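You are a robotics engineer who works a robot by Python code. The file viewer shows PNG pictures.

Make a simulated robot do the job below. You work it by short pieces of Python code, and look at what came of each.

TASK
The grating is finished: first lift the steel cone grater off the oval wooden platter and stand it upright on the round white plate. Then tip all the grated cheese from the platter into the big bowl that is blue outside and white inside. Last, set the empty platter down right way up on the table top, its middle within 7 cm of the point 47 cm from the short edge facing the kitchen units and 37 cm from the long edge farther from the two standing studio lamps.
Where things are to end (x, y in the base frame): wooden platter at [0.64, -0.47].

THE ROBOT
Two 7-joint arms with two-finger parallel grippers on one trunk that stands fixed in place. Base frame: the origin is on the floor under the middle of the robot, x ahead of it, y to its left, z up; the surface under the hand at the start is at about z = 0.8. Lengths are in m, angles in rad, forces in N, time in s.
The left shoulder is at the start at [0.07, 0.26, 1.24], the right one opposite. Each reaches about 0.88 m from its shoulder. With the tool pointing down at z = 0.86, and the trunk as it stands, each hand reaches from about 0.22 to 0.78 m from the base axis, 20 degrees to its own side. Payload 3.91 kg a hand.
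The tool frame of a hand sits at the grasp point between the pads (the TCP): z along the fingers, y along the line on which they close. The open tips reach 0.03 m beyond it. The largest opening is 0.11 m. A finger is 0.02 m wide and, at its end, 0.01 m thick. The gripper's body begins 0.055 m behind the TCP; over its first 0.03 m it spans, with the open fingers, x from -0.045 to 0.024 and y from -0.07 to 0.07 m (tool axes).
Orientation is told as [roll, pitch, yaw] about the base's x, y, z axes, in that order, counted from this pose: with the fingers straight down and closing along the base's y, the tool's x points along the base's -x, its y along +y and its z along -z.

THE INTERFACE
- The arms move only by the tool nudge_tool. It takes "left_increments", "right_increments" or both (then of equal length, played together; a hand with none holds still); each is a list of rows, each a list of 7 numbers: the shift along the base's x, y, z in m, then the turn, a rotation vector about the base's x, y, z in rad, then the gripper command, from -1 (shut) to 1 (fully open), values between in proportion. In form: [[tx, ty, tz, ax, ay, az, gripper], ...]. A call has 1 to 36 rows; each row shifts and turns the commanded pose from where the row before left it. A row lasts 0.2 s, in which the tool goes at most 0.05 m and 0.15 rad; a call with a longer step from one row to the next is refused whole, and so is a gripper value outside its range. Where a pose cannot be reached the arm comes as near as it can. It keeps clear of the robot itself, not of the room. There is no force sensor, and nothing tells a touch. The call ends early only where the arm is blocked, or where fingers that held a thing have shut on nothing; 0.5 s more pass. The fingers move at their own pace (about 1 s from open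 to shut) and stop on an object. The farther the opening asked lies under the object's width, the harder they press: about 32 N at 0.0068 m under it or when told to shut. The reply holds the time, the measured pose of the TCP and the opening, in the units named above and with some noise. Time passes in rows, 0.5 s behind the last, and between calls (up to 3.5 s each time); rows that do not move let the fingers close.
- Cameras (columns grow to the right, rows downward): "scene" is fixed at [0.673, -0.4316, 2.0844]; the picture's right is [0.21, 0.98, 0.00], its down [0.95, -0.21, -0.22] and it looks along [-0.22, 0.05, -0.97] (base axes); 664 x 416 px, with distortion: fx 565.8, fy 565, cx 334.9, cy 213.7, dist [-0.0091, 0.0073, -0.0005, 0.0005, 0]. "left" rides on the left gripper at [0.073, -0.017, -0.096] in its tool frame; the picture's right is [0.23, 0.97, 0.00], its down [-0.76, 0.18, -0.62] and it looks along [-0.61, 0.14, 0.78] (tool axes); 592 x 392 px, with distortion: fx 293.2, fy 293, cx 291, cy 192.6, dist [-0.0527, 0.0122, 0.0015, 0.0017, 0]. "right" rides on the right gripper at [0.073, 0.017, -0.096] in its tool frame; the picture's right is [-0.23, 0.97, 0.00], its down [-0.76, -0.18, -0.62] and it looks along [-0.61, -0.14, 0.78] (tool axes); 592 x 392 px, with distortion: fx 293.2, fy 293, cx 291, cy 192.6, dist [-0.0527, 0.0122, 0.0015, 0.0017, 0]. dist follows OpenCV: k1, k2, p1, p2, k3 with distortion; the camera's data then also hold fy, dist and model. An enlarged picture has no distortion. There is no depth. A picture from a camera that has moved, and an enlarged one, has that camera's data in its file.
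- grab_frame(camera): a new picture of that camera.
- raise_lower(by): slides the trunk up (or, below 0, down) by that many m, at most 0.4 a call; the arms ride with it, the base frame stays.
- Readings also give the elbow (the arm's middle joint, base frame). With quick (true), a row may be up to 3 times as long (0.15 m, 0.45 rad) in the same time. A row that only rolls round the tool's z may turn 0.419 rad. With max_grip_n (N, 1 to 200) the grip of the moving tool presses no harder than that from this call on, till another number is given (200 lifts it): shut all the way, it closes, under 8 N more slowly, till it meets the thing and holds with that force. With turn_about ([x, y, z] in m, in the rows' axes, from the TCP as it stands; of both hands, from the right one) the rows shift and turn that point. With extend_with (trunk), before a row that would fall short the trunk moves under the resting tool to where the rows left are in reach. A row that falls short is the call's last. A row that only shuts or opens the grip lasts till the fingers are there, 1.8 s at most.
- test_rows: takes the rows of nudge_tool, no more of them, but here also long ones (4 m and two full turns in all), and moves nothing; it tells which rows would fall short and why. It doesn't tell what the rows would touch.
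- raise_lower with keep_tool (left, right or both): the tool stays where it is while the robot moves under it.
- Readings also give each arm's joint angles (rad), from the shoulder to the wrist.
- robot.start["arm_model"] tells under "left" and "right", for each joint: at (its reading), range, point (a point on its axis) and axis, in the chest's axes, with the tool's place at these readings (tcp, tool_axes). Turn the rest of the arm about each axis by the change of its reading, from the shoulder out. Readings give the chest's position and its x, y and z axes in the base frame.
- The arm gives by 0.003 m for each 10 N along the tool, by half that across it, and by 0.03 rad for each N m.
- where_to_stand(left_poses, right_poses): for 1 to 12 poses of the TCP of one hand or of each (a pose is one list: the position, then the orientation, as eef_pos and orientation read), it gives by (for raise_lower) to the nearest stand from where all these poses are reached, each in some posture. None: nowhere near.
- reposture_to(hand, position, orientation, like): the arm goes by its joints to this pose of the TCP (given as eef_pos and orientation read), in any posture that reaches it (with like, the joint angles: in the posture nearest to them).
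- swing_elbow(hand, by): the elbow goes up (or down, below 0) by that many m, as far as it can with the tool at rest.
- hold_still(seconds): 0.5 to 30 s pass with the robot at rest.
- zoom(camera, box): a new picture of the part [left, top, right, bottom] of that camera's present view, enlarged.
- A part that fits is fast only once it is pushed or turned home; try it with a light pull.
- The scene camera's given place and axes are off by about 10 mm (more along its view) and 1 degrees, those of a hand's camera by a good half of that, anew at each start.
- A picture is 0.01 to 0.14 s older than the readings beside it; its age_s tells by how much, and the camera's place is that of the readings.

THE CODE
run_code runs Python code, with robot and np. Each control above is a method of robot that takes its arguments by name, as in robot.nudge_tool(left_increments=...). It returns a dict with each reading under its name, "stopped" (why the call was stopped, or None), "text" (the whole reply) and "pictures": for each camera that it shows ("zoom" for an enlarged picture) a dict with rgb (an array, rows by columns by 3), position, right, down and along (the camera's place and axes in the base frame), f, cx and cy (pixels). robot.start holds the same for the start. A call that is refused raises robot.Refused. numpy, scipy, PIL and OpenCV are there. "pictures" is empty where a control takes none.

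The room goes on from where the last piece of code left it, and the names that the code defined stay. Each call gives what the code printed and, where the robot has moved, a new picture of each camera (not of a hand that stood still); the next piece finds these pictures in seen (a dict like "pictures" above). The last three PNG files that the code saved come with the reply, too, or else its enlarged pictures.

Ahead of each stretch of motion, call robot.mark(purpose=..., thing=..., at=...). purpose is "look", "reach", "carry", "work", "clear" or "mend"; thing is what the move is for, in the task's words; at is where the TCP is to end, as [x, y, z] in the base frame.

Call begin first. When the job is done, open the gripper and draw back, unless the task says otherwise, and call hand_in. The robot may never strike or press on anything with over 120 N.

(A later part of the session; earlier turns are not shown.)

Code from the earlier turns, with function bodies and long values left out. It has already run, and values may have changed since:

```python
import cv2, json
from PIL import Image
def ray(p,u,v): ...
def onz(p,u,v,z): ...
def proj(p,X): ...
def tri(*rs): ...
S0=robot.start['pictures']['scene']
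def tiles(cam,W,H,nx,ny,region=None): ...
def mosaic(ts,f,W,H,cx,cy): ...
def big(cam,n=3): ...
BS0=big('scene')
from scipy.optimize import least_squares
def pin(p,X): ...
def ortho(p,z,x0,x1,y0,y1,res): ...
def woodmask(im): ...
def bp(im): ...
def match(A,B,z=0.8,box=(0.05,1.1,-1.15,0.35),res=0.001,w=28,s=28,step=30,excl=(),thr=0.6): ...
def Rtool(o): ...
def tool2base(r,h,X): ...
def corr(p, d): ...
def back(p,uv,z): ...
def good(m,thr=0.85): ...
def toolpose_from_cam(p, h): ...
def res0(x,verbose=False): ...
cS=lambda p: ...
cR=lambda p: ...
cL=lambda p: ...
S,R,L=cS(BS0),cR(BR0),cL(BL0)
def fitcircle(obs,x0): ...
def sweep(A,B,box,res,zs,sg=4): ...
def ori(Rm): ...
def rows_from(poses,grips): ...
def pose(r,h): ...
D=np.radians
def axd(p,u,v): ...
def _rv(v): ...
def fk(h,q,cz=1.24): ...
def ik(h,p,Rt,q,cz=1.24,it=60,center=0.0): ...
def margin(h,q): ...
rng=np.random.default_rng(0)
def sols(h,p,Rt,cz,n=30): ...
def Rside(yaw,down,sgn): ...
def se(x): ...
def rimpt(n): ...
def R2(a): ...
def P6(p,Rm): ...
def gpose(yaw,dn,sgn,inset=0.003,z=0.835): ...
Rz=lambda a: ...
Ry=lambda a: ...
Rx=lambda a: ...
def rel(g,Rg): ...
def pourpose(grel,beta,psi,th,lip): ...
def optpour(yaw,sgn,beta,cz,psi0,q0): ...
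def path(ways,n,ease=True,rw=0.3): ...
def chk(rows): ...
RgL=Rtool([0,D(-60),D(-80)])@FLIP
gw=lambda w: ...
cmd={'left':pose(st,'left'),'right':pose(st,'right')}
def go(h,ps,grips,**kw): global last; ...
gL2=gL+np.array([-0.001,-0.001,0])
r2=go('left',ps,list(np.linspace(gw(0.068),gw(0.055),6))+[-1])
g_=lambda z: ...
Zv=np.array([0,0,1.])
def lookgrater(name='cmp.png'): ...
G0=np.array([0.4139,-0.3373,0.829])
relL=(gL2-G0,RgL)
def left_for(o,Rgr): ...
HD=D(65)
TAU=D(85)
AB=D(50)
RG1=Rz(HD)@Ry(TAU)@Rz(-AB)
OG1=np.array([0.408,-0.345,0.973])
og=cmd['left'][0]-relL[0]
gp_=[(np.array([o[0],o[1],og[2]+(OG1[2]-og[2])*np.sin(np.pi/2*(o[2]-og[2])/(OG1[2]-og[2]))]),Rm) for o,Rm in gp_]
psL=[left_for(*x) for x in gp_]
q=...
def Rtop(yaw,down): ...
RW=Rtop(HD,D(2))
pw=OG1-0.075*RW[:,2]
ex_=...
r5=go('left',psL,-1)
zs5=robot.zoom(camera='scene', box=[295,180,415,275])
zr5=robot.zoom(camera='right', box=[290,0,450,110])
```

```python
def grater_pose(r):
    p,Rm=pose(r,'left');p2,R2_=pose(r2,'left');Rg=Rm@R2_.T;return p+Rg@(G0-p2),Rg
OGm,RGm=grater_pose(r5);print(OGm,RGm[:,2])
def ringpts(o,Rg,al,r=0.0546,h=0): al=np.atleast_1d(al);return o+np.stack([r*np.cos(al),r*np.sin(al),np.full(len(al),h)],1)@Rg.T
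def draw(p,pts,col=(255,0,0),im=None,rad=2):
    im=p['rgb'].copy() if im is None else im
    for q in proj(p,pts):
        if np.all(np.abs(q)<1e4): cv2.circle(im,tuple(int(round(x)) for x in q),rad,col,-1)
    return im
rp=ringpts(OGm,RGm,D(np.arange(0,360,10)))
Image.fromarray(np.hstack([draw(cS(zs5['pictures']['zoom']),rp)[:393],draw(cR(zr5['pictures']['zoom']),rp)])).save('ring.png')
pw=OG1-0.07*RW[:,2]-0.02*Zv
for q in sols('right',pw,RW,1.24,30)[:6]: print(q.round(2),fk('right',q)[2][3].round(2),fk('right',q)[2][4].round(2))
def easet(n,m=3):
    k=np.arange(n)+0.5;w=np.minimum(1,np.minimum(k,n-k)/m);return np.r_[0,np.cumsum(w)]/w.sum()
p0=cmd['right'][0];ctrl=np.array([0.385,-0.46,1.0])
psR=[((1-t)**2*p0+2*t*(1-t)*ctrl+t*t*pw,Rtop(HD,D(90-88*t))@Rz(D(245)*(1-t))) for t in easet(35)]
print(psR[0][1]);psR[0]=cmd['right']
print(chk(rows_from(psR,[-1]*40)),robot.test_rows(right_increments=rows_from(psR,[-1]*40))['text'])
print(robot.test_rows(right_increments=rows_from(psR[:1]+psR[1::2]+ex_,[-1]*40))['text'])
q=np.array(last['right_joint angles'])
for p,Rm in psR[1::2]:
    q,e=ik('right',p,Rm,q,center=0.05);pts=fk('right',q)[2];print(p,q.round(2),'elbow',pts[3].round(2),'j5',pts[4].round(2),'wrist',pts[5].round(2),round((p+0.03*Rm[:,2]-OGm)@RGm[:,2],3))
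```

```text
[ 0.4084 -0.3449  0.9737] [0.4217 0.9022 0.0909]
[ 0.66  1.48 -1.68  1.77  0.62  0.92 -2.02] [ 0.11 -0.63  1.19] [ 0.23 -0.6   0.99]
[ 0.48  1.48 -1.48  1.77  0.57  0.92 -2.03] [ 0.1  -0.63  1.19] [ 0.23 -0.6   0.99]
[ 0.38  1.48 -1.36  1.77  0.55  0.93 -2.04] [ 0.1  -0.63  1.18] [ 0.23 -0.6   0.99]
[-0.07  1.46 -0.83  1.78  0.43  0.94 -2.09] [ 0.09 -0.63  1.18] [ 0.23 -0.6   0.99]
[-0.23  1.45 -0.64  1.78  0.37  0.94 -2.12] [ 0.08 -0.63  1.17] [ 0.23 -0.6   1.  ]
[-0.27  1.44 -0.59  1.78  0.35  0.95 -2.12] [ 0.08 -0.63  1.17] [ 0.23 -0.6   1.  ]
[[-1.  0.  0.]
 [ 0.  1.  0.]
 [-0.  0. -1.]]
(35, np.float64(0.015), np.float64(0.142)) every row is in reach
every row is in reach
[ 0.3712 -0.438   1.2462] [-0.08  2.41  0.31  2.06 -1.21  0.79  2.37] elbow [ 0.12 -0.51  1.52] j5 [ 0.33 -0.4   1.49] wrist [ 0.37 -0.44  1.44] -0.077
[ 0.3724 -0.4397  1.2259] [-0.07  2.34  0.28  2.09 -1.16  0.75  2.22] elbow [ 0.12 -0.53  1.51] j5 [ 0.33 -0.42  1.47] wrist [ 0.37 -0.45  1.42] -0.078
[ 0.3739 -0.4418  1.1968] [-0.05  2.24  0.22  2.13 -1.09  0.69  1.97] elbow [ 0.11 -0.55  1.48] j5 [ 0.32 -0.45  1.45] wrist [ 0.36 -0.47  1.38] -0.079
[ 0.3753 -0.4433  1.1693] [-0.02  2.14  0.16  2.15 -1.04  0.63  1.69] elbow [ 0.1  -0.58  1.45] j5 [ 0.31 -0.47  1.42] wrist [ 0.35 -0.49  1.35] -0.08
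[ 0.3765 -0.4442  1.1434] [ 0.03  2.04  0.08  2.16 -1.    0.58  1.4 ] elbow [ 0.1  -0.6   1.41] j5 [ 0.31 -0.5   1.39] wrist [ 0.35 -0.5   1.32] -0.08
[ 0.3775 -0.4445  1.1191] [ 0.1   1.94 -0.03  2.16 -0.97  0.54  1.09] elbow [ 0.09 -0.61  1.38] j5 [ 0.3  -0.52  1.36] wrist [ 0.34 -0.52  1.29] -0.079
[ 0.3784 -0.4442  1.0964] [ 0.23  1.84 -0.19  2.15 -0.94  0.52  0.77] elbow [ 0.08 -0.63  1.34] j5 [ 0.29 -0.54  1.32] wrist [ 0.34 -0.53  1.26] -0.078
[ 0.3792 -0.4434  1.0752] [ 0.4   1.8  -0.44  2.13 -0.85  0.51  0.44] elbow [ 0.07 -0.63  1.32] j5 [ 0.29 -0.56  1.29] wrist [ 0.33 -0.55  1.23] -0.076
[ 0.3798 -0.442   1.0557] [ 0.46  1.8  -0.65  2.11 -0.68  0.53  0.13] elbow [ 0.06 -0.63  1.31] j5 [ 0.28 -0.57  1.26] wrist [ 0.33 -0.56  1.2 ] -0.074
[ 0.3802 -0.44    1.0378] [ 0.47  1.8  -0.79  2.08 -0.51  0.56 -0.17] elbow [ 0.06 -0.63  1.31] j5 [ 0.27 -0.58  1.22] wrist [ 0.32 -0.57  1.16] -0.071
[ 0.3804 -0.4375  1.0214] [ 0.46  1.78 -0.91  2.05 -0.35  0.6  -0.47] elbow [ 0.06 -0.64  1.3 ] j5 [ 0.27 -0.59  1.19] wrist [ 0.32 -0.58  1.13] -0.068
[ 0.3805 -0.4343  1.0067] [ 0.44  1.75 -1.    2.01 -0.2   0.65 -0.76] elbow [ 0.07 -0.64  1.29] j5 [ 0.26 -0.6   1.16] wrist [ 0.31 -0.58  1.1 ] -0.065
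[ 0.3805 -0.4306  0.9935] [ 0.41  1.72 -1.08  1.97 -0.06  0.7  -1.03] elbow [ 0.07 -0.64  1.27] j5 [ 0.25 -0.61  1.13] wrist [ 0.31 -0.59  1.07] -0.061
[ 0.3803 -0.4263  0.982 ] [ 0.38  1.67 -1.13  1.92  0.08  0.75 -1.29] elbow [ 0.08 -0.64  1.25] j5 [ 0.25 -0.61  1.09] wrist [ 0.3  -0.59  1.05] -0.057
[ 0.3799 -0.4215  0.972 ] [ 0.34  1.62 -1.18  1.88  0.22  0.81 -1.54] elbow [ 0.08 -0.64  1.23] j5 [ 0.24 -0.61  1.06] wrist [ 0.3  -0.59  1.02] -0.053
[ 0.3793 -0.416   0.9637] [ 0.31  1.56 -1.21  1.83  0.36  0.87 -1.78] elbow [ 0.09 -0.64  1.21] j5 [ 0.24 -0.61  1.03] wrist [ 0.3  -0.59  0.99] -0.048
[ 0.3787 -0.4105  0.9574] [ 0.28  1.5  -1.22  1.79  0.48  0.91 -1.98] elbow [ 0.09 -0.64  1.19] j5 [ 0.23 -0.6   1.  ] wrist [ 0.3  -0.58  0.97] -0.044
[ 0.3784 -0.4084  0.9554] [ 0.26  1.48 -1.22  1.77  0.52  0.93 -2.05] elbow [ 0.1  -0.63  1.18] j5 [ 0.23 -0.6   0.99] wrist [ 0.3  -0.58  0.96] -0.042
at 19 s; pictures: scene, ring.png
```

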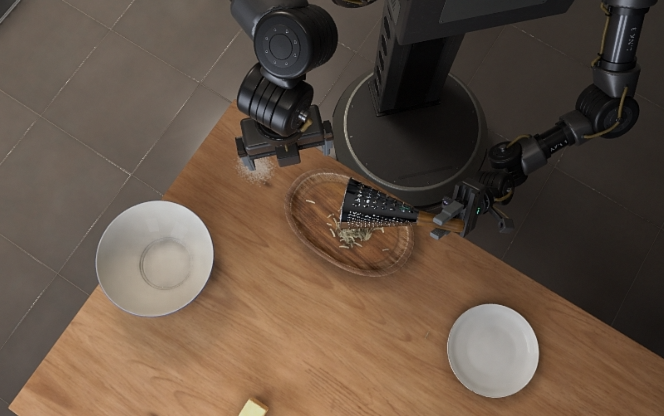

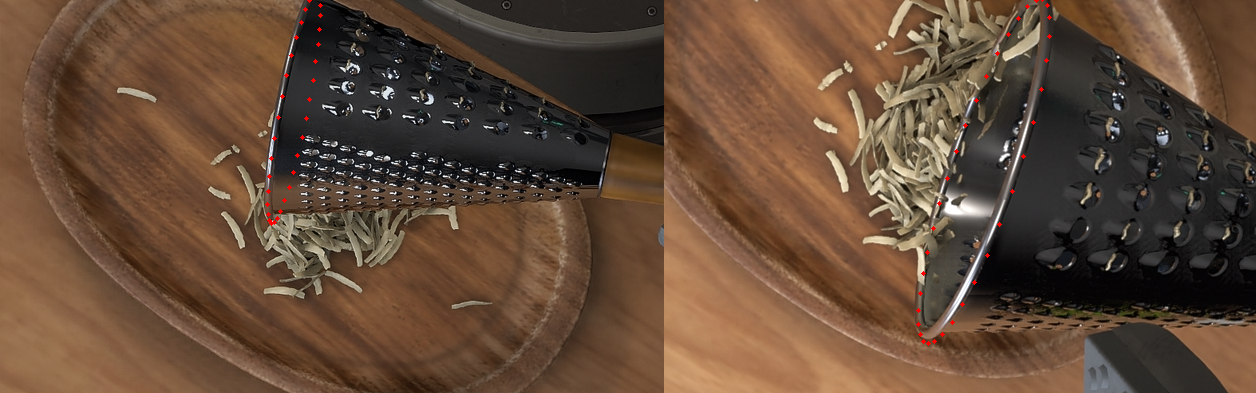

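```python
robot.mark(purpose='reach',thing='grated cheese caught on the steel cone grater',at=[float(x) for x in pw])
r6=go('right',psR,[max(-1,1-0.2*(i+1)) if i<8 else -1 for i in range(35)])
zr7=robot.zoom(camera='right', box=[170,0,450,230])
```

```text
(35, np.float64(0.015), np.float64(0.142))
time_s: 25.8
left_eef_pos: [0.4903, -0.1666, 0.9922]
left_orientation: [2.157, 0.407, -2.44]
left_grip_width: 0.0246
left_joint angles: [0.71, 0.061, -1.607, 1.353, 0.752, 0.356, -1.222]
left_elbow: [0.3184, 0.2516, 0.9508]
right_eef_pos: [0.3796, -0.4082, 0.9563]
right_orientation: [-0.01, 1.539, -2.013]
right_grip_width: 0.0
right_joint angles: [0.26, 1.48, -1.223, 1.772, 0.527, 0.932, -2.051]
right_elbow: [0.0988, -0.6341, 1.1794]
right joints allow a turn about the tool's z of: [5.061, -0.873]
trunk travel left (down, up): [-0.75, 0.19]
chest position: [-0.0002, -0.0014, 1.2399]
chest axes: [[1.0, 0.0, -0.0003], [0.0, 1.0, 0.0003], [0.0003, -0.0003, 1.0]]
err [0.0012 0.0002 0.0009] [ 0.003  -0.001   0.0041]
at 26 s; pictures: scene, right, 180_zoom.png
```

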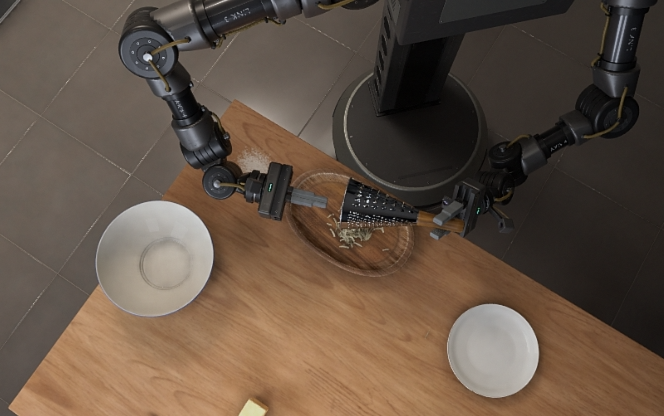

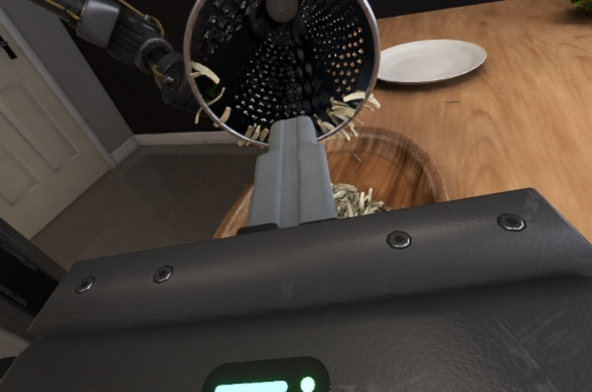

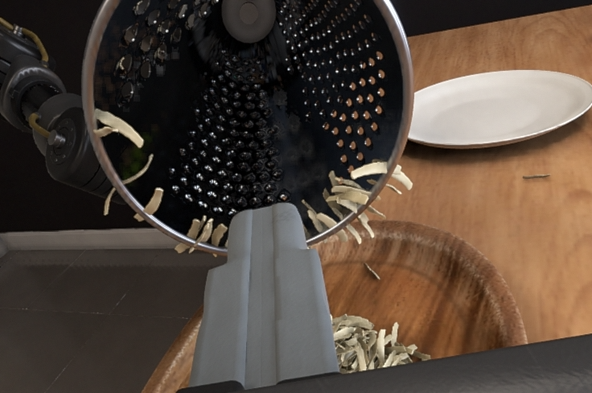

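```python
Z7=cR(zr7['pictures']['zoom'])
stray=onz(Z7,536,177,0.803);print(stray,pin(S,stray),proj(cS(S0),stray))
BS1=big('scene')
uv=pin(S,stray)[0].astype(int)
crop=lambda B:cv2.resize(B['rgb'][uv[1]-60:uv[1]+60,uv[0]-80:uv[0]+80],None,fx=4,fy=4,interpolation=cv2.INTER_CUBIC)
Image.fromarray(np.hstack([crop(BS0),crop(BS1)])).save('stray.png');Image.fromarray(BS1['rgb']).save('bs1.png')
BR1=mosaic(tiles('right',592,392,2,2,(170,0,410,170)),293.2*6,1440,1050,(291-170)*6,200*6);Image.fromarray(BR1['rgb']).save('br1.png')
```

```text
[ 0.6987 -0.2197  0.803 ] [[1286.2839 1008.914 ]] [[428.7178 336.026 ]]
at 26 s; pictures: stray.png, bs1.png, br1.png
```

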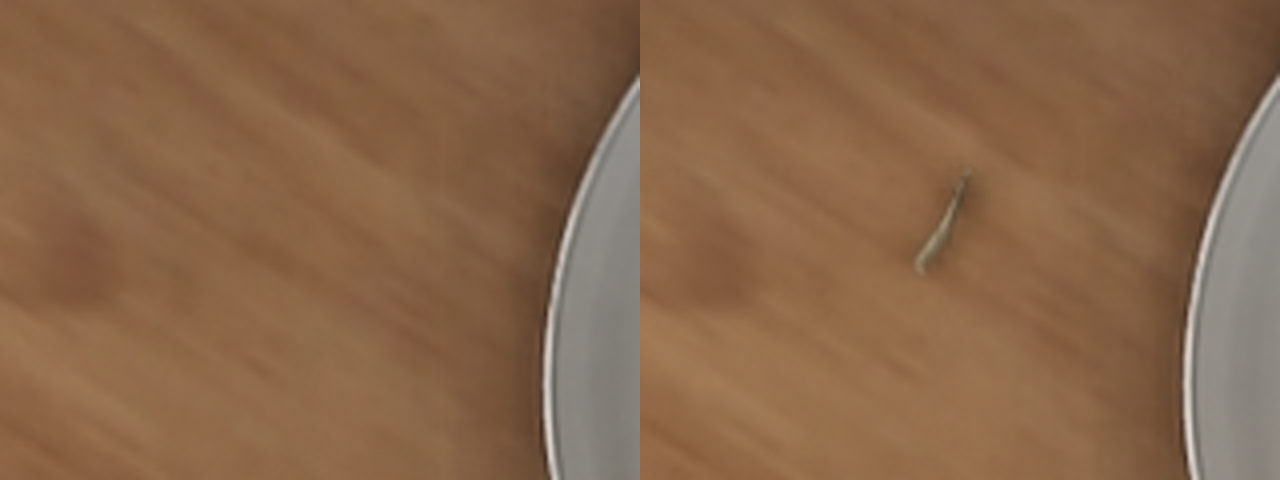

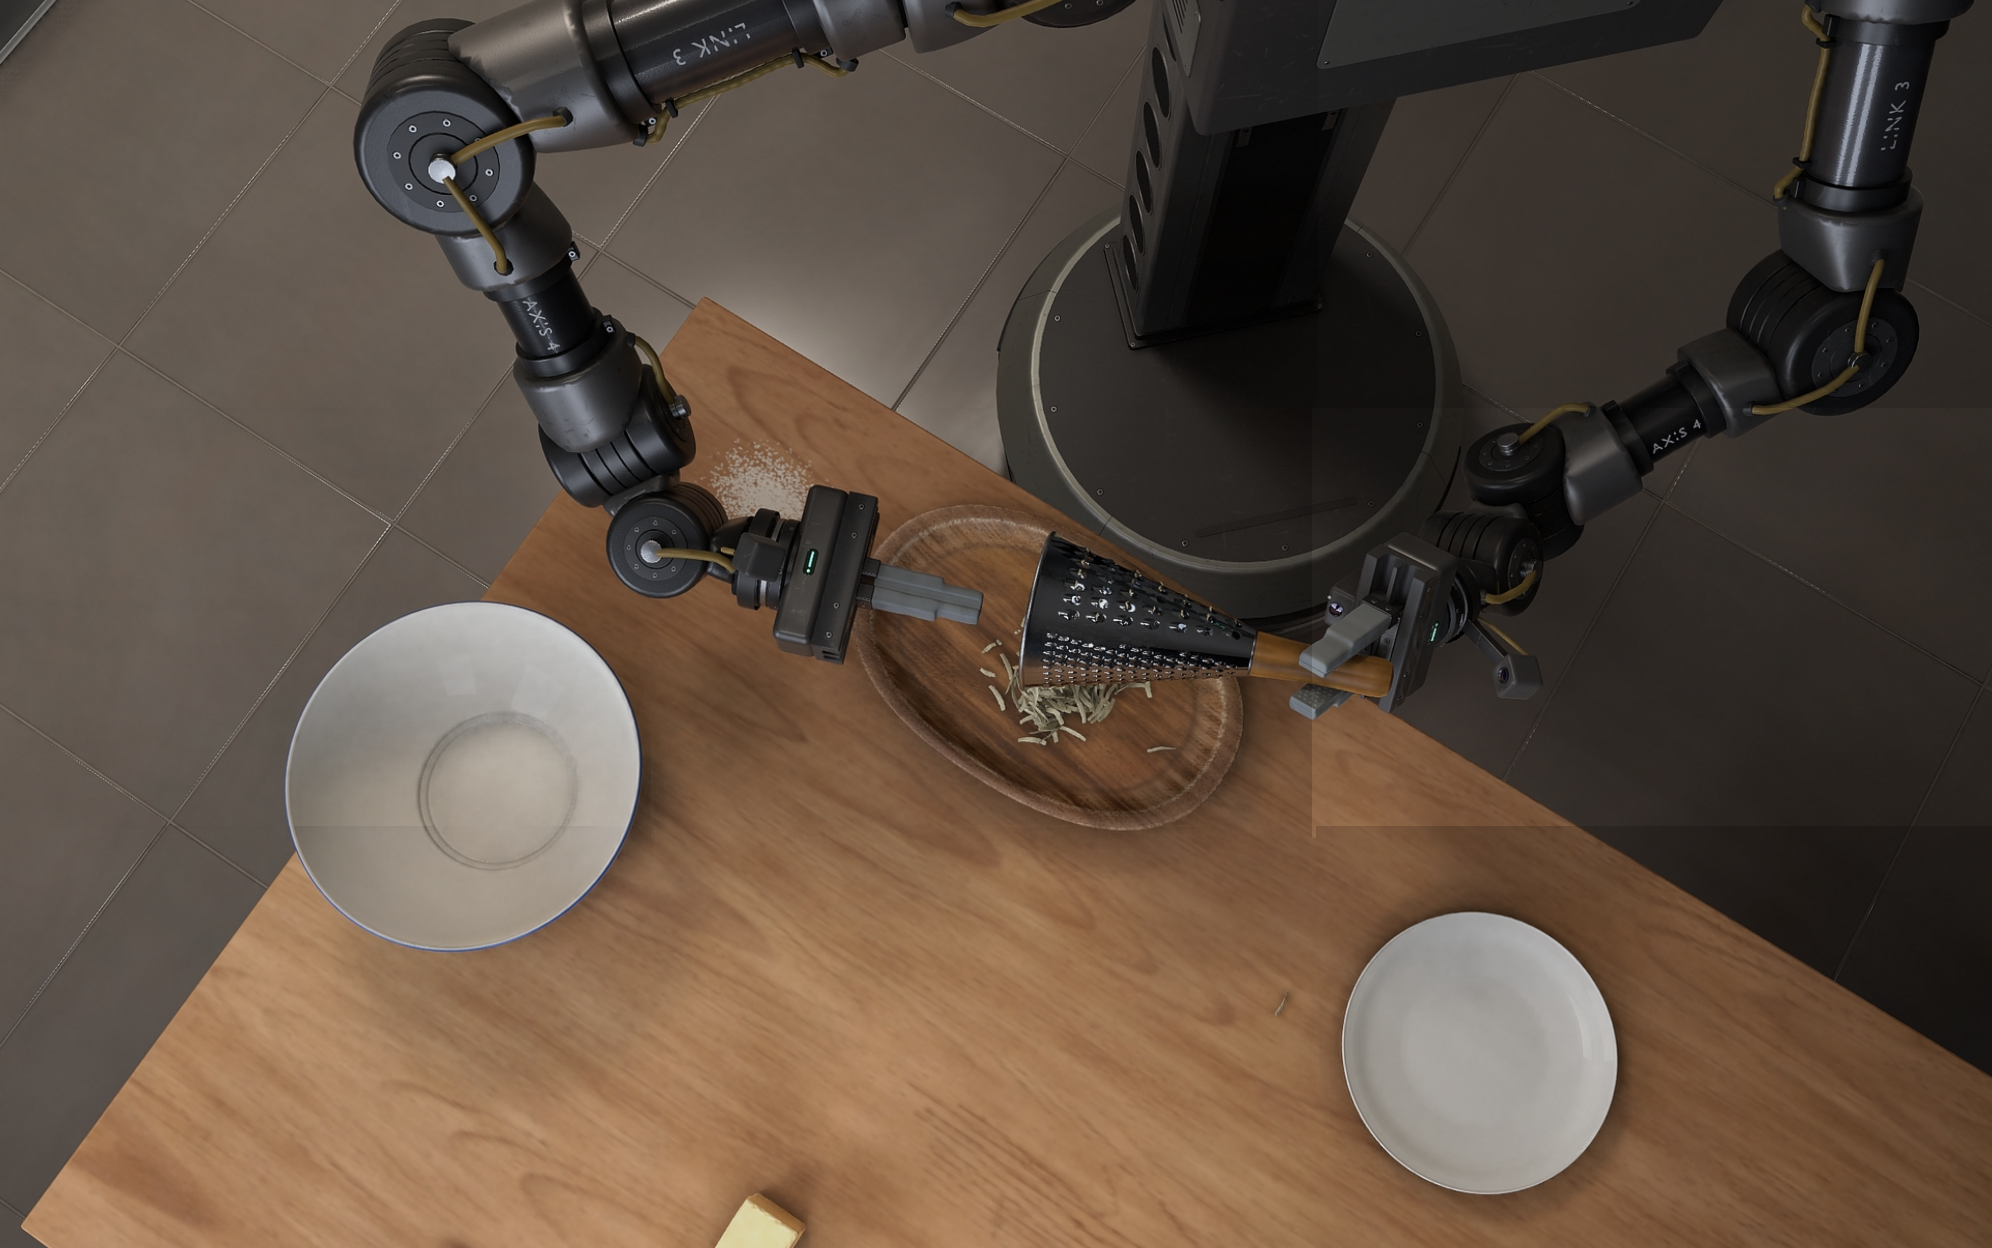

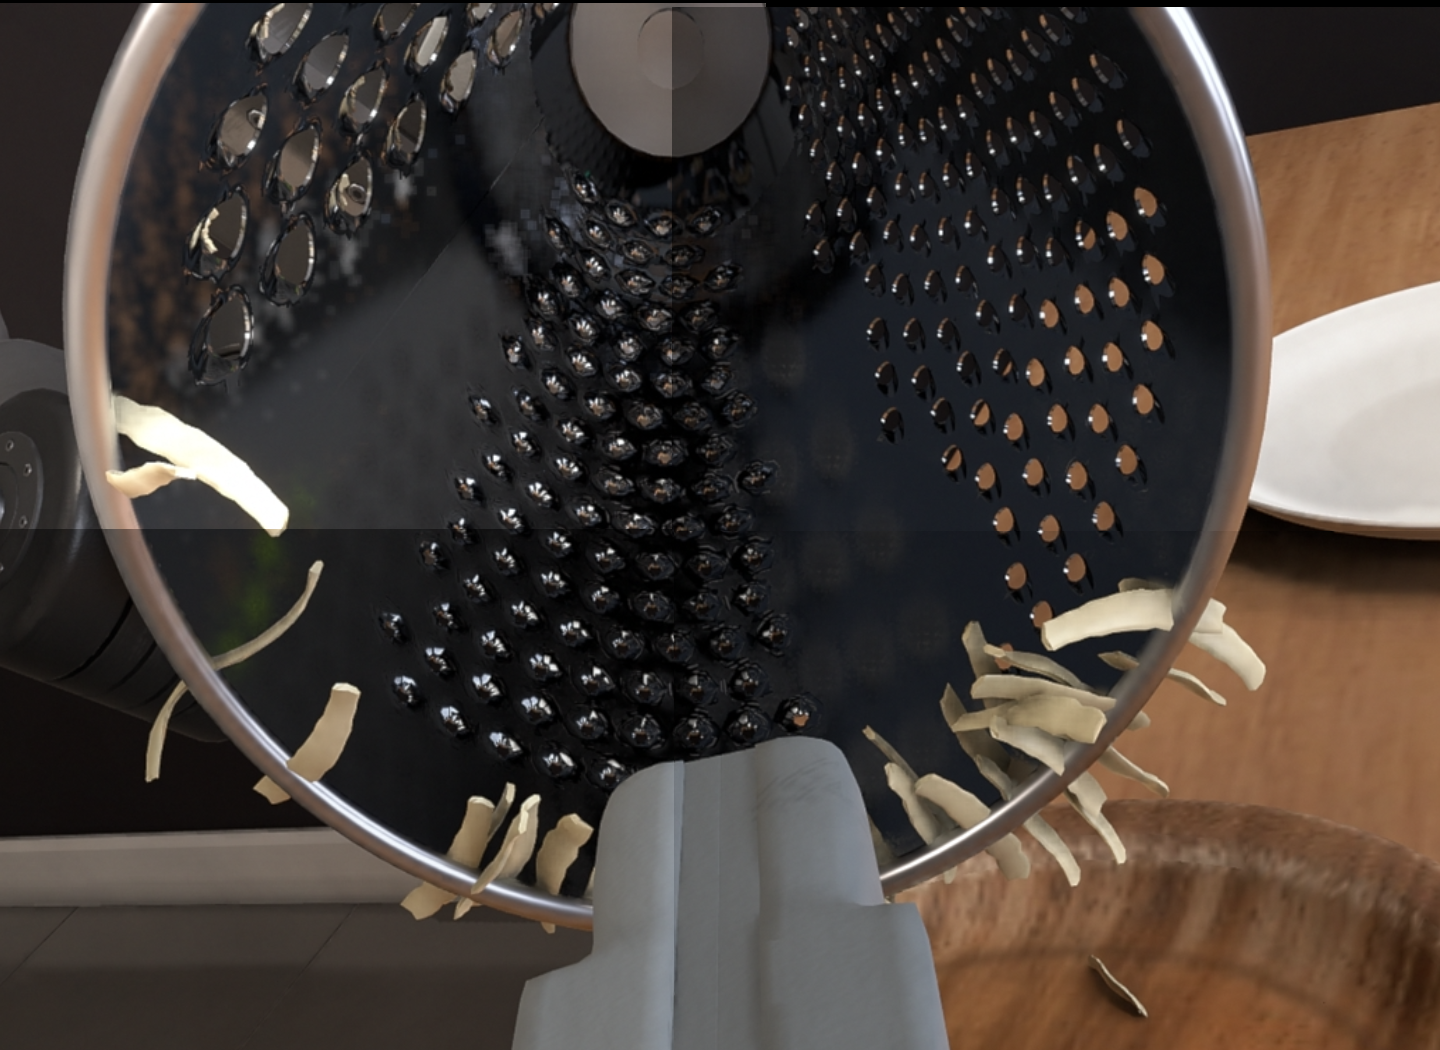

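```python
B1=cR(BR1)
ringB=np.array([(146,5),(80,170),(63,310),(90,490),(150,640),(240,755),(380,860),(560,924),(960,865),(1100,760),(1200,620),(1255,470),(1273,320),(1250,140),(1188,8)],float)
ringS=np.array([(263,210),(266,160),(275,105),(288,50),(301,5),(268,220)],float)
ringR=np.array([(250,320),(263,339),(252,280),(389,30),(380,90),(355,180),(322,260),(290,315)],float)
def ringfit(obs,o0,Rg0,wire=0.0018):
    al=np.linspace(0,2*np.pi,1440)
    rays_=[ray(p,*uv) for p,U_ in obs for uv in U_]
    def f(x):
        P=ringpts(o0+x[:3],Rg0@_rv(np.array([x[3],x[4],0])),al,x[5])
        return np.r_[[np.linalg.norm(np.cross(P-o,r),axis=1).min()-wire for o,r in rays_],x[3:5]*0.03,(x[5]-0.0528)*0.5]
    best=min((least_squares(f,np.r_[rng.normal(0,.0015,3),0,0,0.0515],diff_step=None,x_scale=0.01) for _ in range(8)),key=lambda s:s.cost)
    x=best.x;print(x,best.fun*1000);return o0+x[:3],Rg0@_rv(np.array([x[3],x[4],0])),x[5]
OGf,RGf,RR=ringfit([(B1,ringB),(cS(zs5['pictures']['zoom']),ringS),(cR(zr5['pictures']['zoom']),ringR)],OGm,RGm);print(OGf,RGf[:,2],RR)
def ongr(p,u,v,o_,Rg,h=0.004):
    o,r=ray(p,u,v);t=((o_+h*Rg[:,2]-o)@Rg[:,2])/(r@Rg[:,2]);X=Rg.T@(o+t*r-o_);return round(float(np.degrees(np.arctan2(X[1],X[0])))),round(float(np.hypot(*X[:2])),4)
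print([ongr(B1,*uv,OGf,RGf) for uv in [(115,410),(280,525),(205,670),(318,565),(152,780),(295,770),(345,688),(455,865),(550,895),(575,818),(885,860),(870,730),(950,830),(1020,790),(1100,720),(975,685),(1180,605),(1045,635),(1255,685)]])
# fingertips in the tool frame (on the plane x=+0.0096)
p_,R_=pose(r6,'right')
def ontool(p,u,v,x=0.0096):
    o,r=ray(p,u,v);o=R_.T@(o-p_);r=R_.T@r;return o+r*(x-o[0])/r[0]
for uv in [(672,760),(755,745),(715,752),(607,810),(853,775),(594,945),(882,895),(526,982),(915,905)]: print(uv,ontool(B1,*uv),ontool(B1,*uv,0.005))
print('apex',proj(B1,OGf+0.135*RGf[:,2]))
```

```text
[ 0.0007 -0.001   0.002  -0.0031 -0.0014  0.0525] [-0.3904 -0.203  -0.0862 -0.1622  0.352   0.2435 -0.0239 -0.3544 -0.0091
  0.1383 -0.0662 -0.2225 -0.1442  0.1275 -0.2615  0.1968  0.1722  0.0739
 -0.2433  0.3904 -0.931   0.0445 -0.871   0.6584  0.6892 -0.0007 -0.2768
 -1.0522 -1.4503 -0.094  -0.0428 -0.1538]
[ 0.4091 -0.3459  0.9757] [0.4189 0.9036 0.0894] 0.052492373029246274
[(157, 0.0515), (142, 0.0389), (128, 0.0536), (135, 0.0371), (121, 0.0671), (113, 0.0539), (117, 0.0426), (92, 0.0536), (80, 0.0536), (79, 0.0427), (37, 0.0524), (29, 0.0366), (28, 0.0526), (19, 0.0533), (6, 0.0537), (12, 0.04), (-9, 0.0535), (1, 0.0424), (-4, 0.0658)]
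(672, 760) [ 0.0096 -0.0019  0.0316] [ 0.005  -0.0033  0.0419]
(755, 745) [0.0096 0.005  0.0311] [0.005  0.0041 0.0412]
(715, 752) [0.0096 0.0017 0.0314] [0.005  0.0006 0.0416]
(607, 810) [ 0.0096 -0.007   0.0252] [ 0.005  -0.0088  0.0349]
(853, 775) [0.0096 0.0124 0.0222] [0.005  0.0121 0.0316]
(594, 945) [ 0.0096 -0.0068  0.0048] [ 0.005  -0.0086  0.013 ]
(882, 895) [0.0096 0.0133 0.0036] [0.005  0.013  0.0117]
(526, 982) [ 0.0096 -0.0115  0.0017] [ 0.005  -0.0136  0.0096]
(915, 905) [0.0096 0.0153 0.0015] [0.005  0.0153 0.0094]
apex [[668.1214  66.4469]]
at 26 s; pictures: none, as the robot has not moved
```

```python
AX=RGf[:,2];LAT=RW[:,1];UP=np.cross(LAT,AX);UP/=np.linalg.norm(UP);print(UP)
def tipat(h,d,l=0): return (OGf+h*AX-d*UP+(l-0.0015)*LAT-0.030*RW[:,2]-np.array([0.001,0,0.0008]),RW)
def dmax(w,r=0.048): return min(np.sqrt(r*r-(w/2+0.009)**2)-0.0075,np.sqrt(r*r-(w/2+0.003)**2)-0.0096)
ps=path([cmd['right'],tipat(0.012,0.018)],6);gs=[gw(0.04)]*6
ps+=[tipat(0.012,0.024),tipat(0.012,dmax(0.04))];gs+=[gw(0.04)]*2
ws=[0.036,0.032,0.028,0.024,0.020,0.016,0.012]
for w in ws: ps.append(tipat(0.012,dmax(w+0.003)));gs.append(gw(w))
ps+=[tipat(0.012,dmax(0.008))]*2;gs+=[-1,-1]
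for h,d in ((0.012,0.035),(0.011,0.031),(0.010,0.027),(0.009,0.022),(0.008,0.018)): ps.append(tipat(h,d));gs.append(-1)
robot.mark(purpose='work',thing='grated cheese caught on the steel cone grater',at=[float(x) for x in ps[-1][0]])
r7=go('right',ps,gs)
zr8=robot.zoom(camera='right', box=[110,0,490,260]);zs8=robot.zoom(camera='scene', box=[230,130,470,310])
```

```text
[-0.0378 -0.081   0.996 ]
(22, np.float64(0.013), np.float64(0.0))
time_s: 31.1
left_eef_pos: [0.4896, -0.1668, 0.9922]
left_orientation: [2.159, 0.408, -2.44]
left_grip_width: 0.0246
left_joint angles: [0.709, 0.061, -1.609, 1.354, 0.752, 0.356, -1.223]
left_elbow: [0.3144, 0.2521, 0.9503]
right_eef_pos: [0.3985, -0.3644, 0.9584]
right_orientation: [-0.117, 1.536, -2.123]
right_grip_width: 0.0
right_joint angles: [0.319, 1.433, -1.192, 1.866, 0.377, 0.799, -2.126]
right_elbow: [0.1043, -0.6289, 1.1667]
right joints allow a turn about the tool's z of: [5.061, -0.873]
trunk travel left (down, up): [-0.75, 0.19]
chest position: [-0.0003, -0.0014, 1.2399]
chest axes: [[1.0, 0.0, -0.0002], [0.0, 1.0, 0.0004], [0.0002, -0.0004, 1.0]]
err [ 0.0004 -0.0006 -0.0003] [0.002  0.0035 0.0011]
at 32 s; pictures: scene, right, 196_zoom.png, 197_zoom.png
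```

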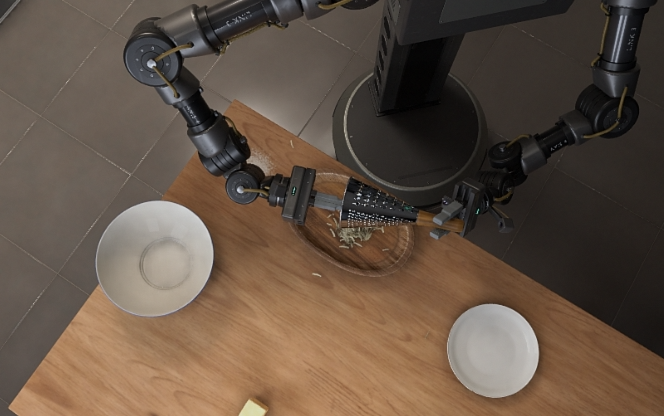

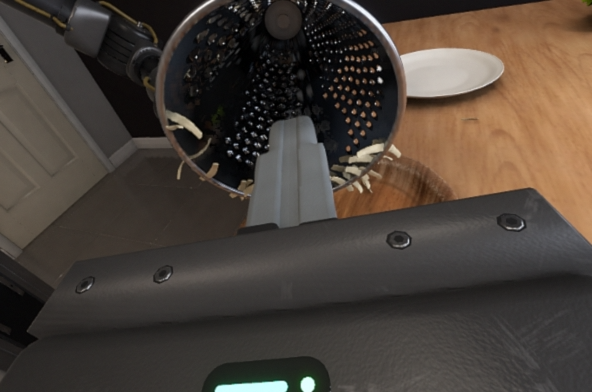

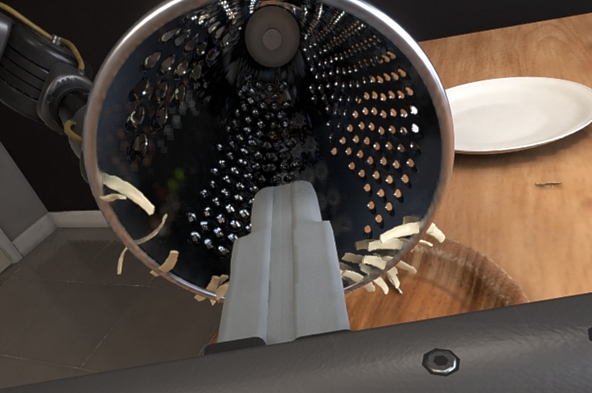

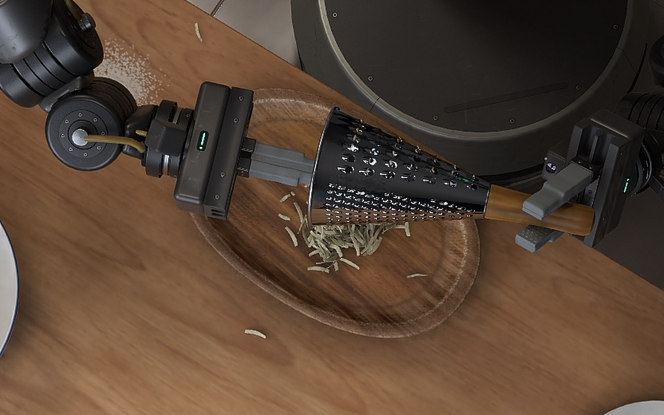

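```python
BS2=big('scene')
def diffim(A,B):
    ga=np.log(cv2.GaussianBlur(A['rgb'].astype(np.float32),(0,0),1.2)+8);gb=np.log(cv2.GaussianBlur(B['rgb'].astype(np.float32),(0,0),1.2)+8)
    d=gb-ga;d-=cv2.GaussianBlur(d,(0,0),8);return np.clip(np.abs(d).max(2)*1500,0,255).astype(np.uint8)
Image.fromarray(diffim(BS1,BS2)).save('d.png');Image.fromarray(BS2['rgb']).save('bs2.png')
zl8=robot.zoom(camera='left', box=[150,200,250,280])
Image.fromarray(g_(zl8)).save('l.png')
```

```text
at 42 s; pictures: d.png, bs2.png, l.png
```

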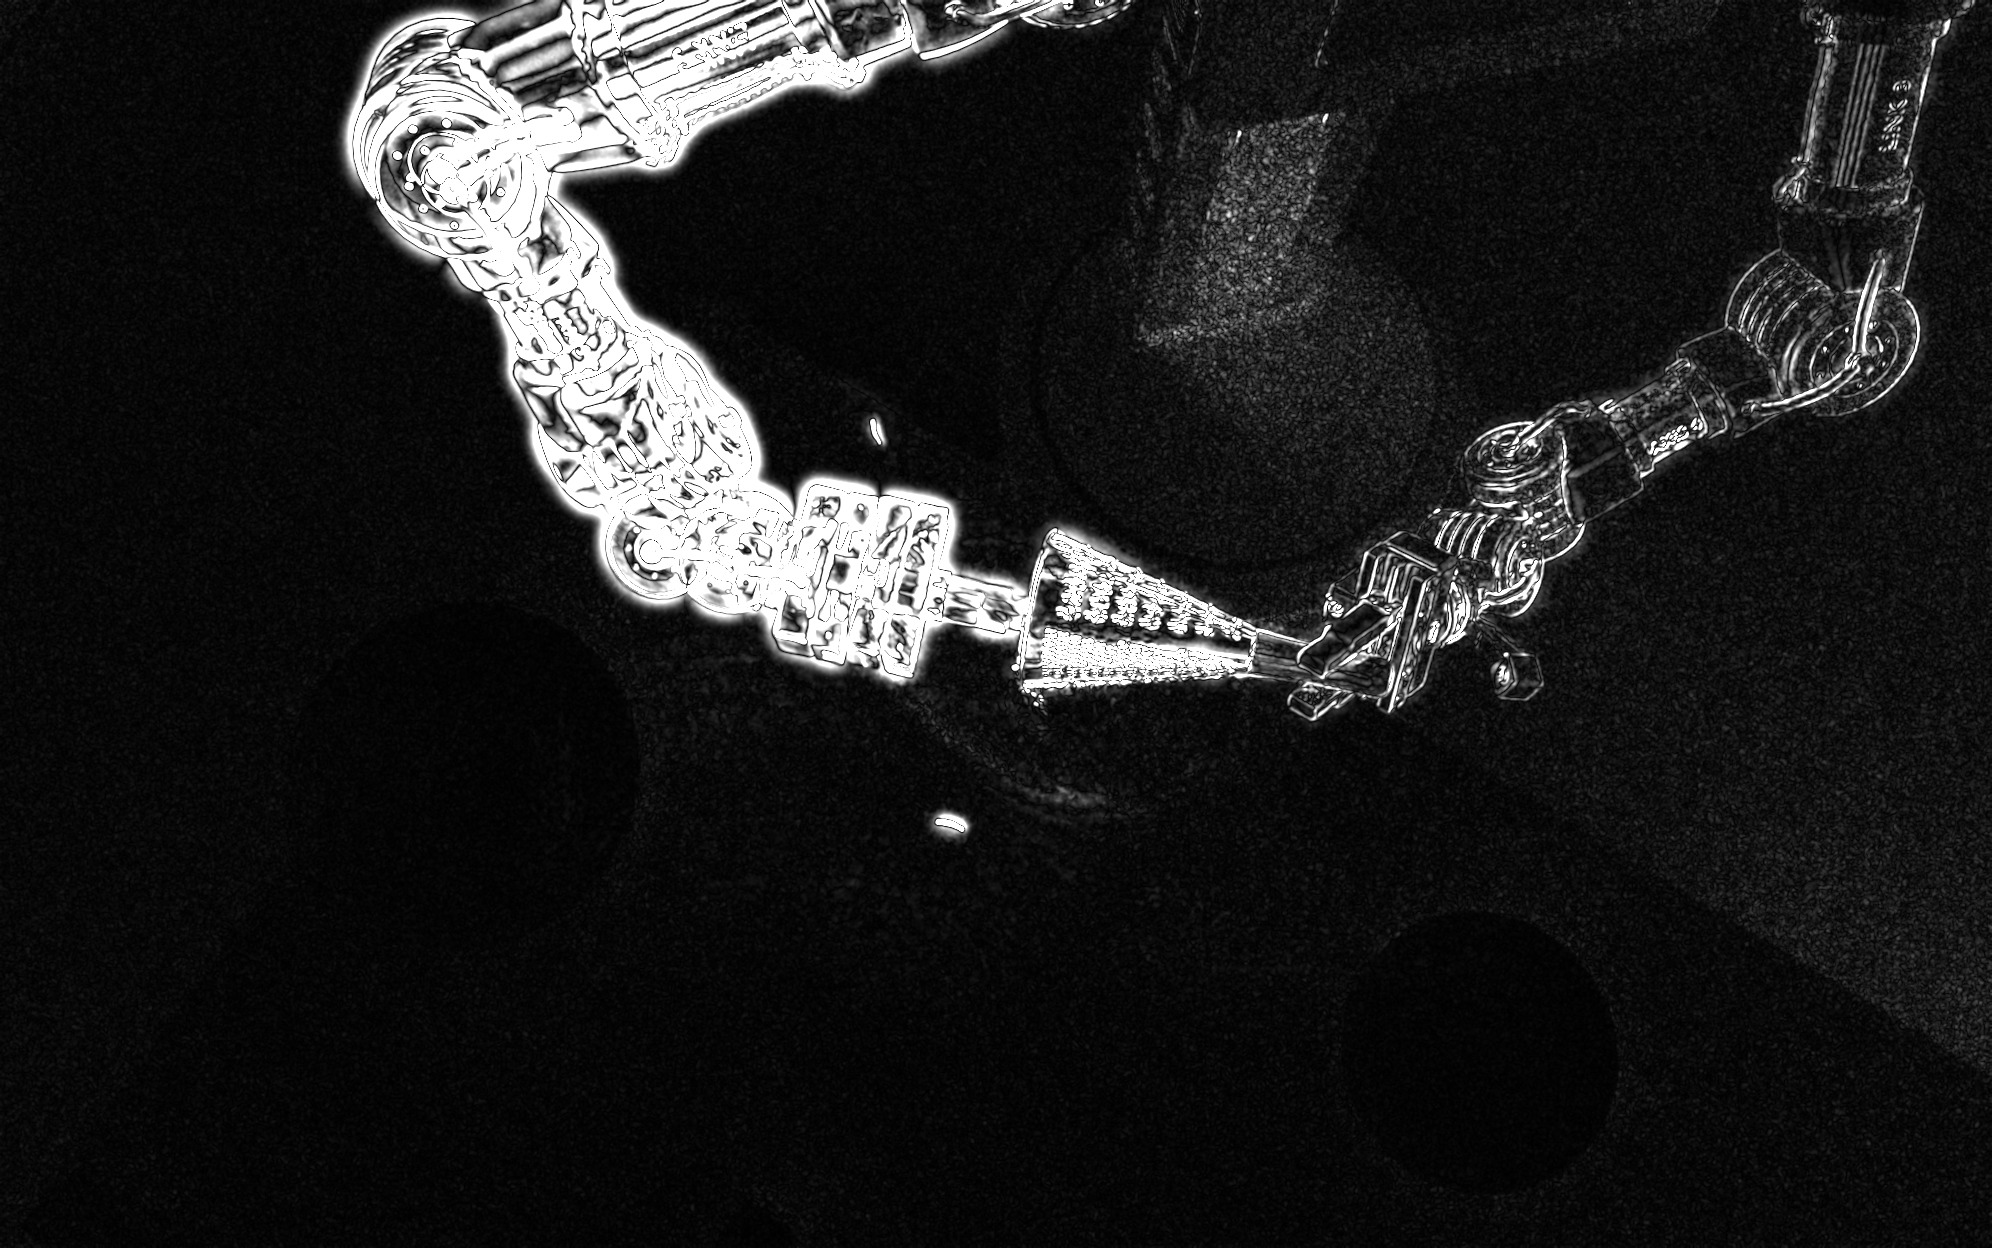

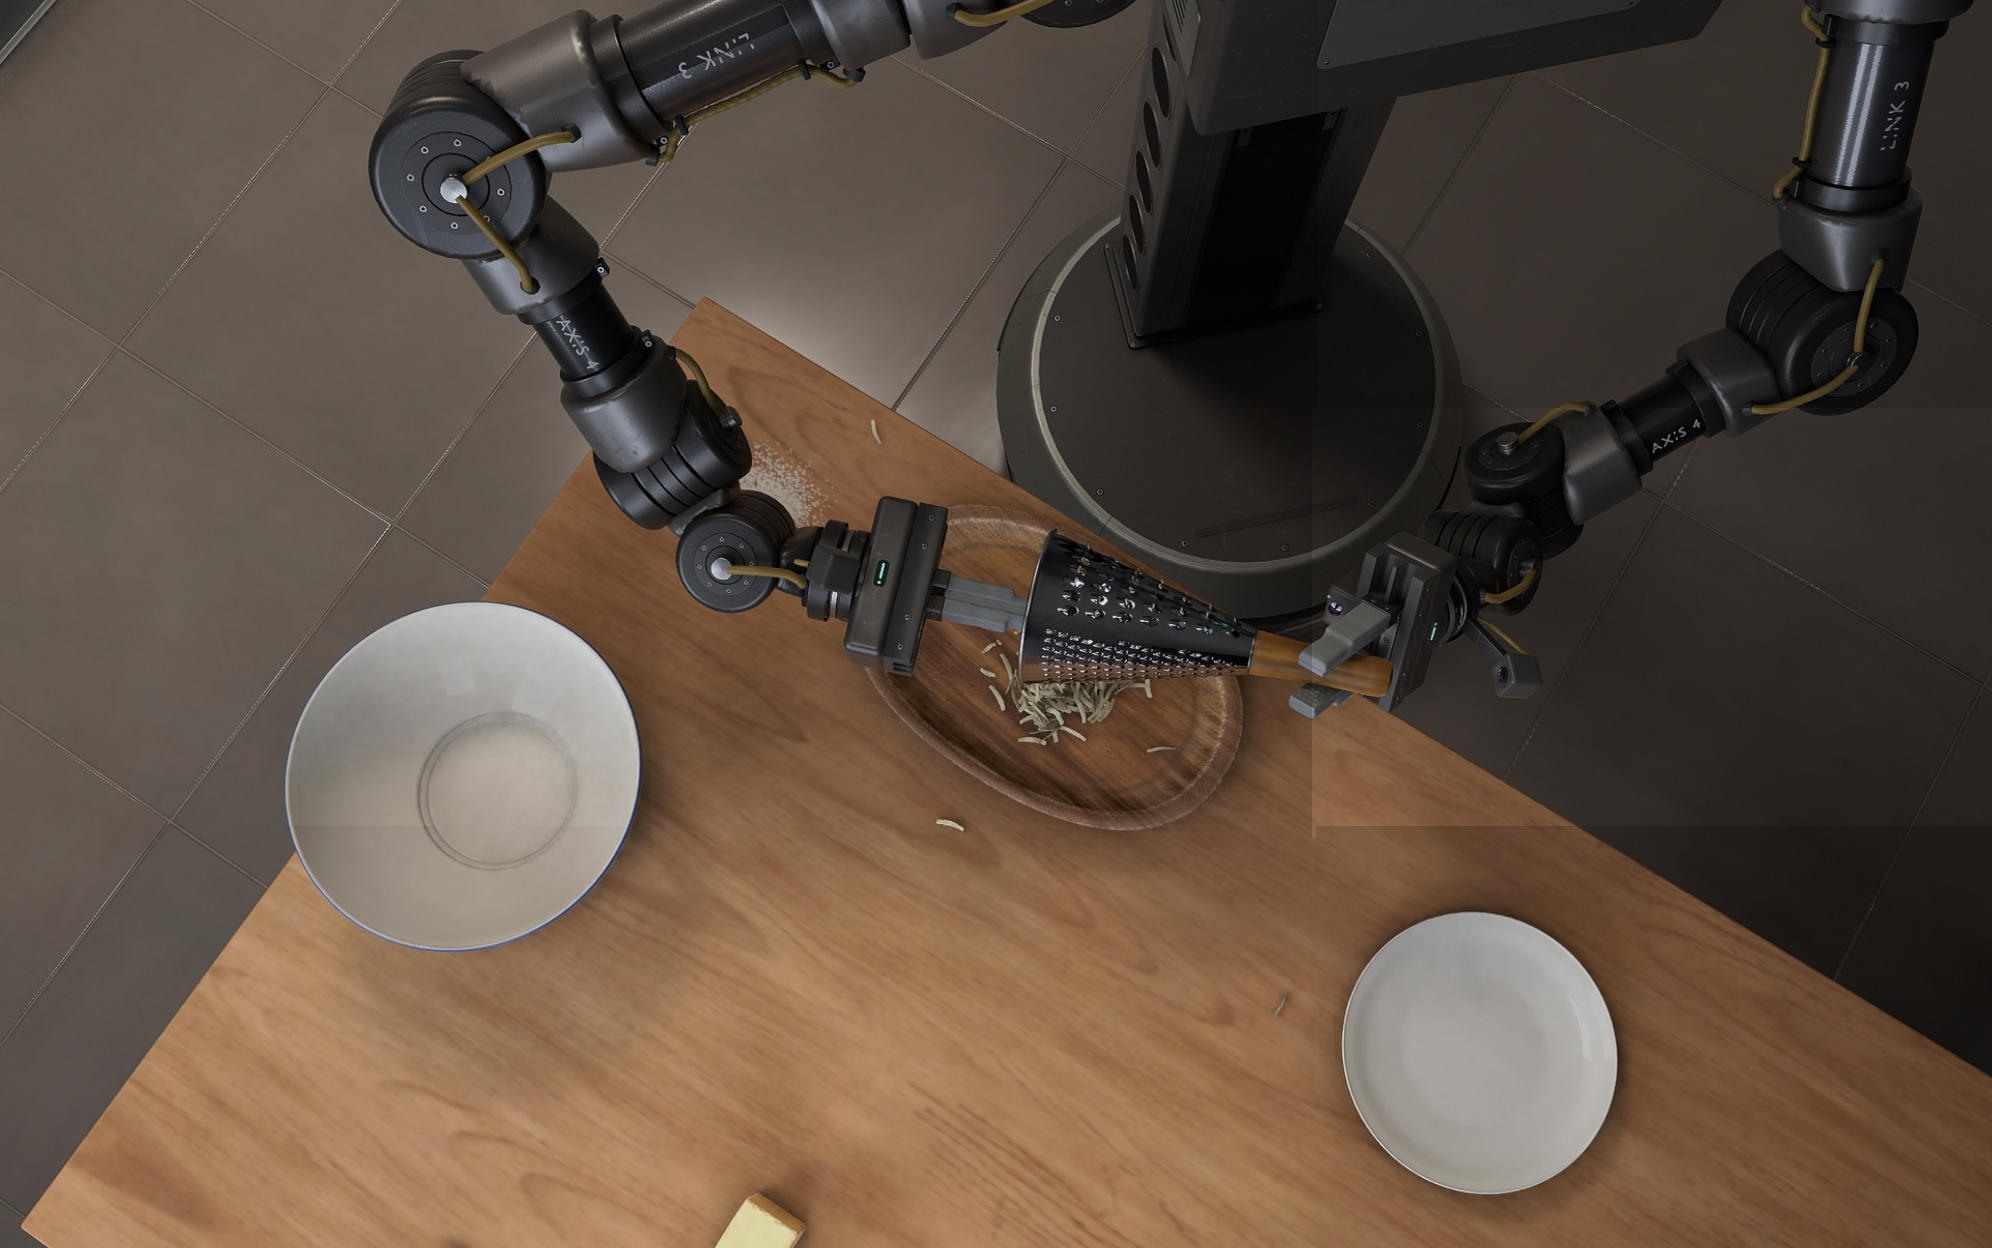

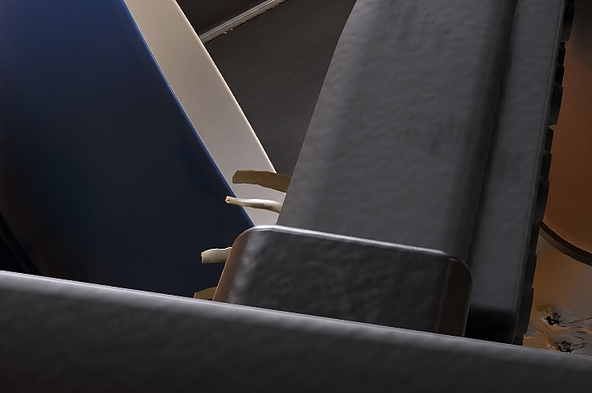

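```python
strays=[onz(S,1282,1003,0.802),onz(S,950,824,0.802),onz(S,876,432,0.802)];print(strays)
ps=path([cmd['right'],tipat(-0.018,0.022),tipat(-0.04,0.062)],8)
robot.mark(purpose='work',thing='grated cheese caught on the steel cone grater',at=[float(x) for x in ps[-1][0]])
r8=go('right',ps,-1)
zr9=robot.zoom(camera='right', box=[170,0,420,165]);zr10=robot.zoom(camera='right', box=[225,10,365,105])
```

```text
[array([ 0.6939, -0.2216,  0.802 ]), array([ 0.5119, -0.4329,  0.802 ]), array([ 0.193 , -0.4251,  0.802 ])]
(8, np.float64(0.014), np.float64(0.0))
time_s: 43.9
left_eef_pos: [0.4896, -0.1668, 0.9922]
left_orientation: [2.159, 0.408, -2.44]
left_grip_width: 0.0246
left_joint angles: [0.709, 0.061, -1.609, 1.354, 0.752, 0.356, -1.223]
left_elbow: [0.3144, 0.2521, 0.9503]
right_eef_pos: [0.3798, -0.4043, 0.9103]
right_orientation: [-0.11, 1.538, -2.117]
right_grip_width: 0.0
right_joint angles: [0.229, 1.379, -1.218, 1.667, 0.504, 0.963, -2.101]
right_elbow: [0.1033, -0.6281, 1.1406]
right joints allow a turn about the tool's z of: [5.76, -0.873]
trunk travel left (down, up): [-0.75, 0.19]
chest position: [-0.0002, -0.0015, 1.2399]
chest axes: [[1.0, 0.0, -0.0002], [0.0, 1.0, 0.0004], [0.0002, -0.0004, 1.0]]
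err [ 0.0002 -0.0007 -0.0003] [0.0036 0.0023 0.0001]
at 45 s; pictures: scene, right, 210_zoom.png, 211_zoom.png
```

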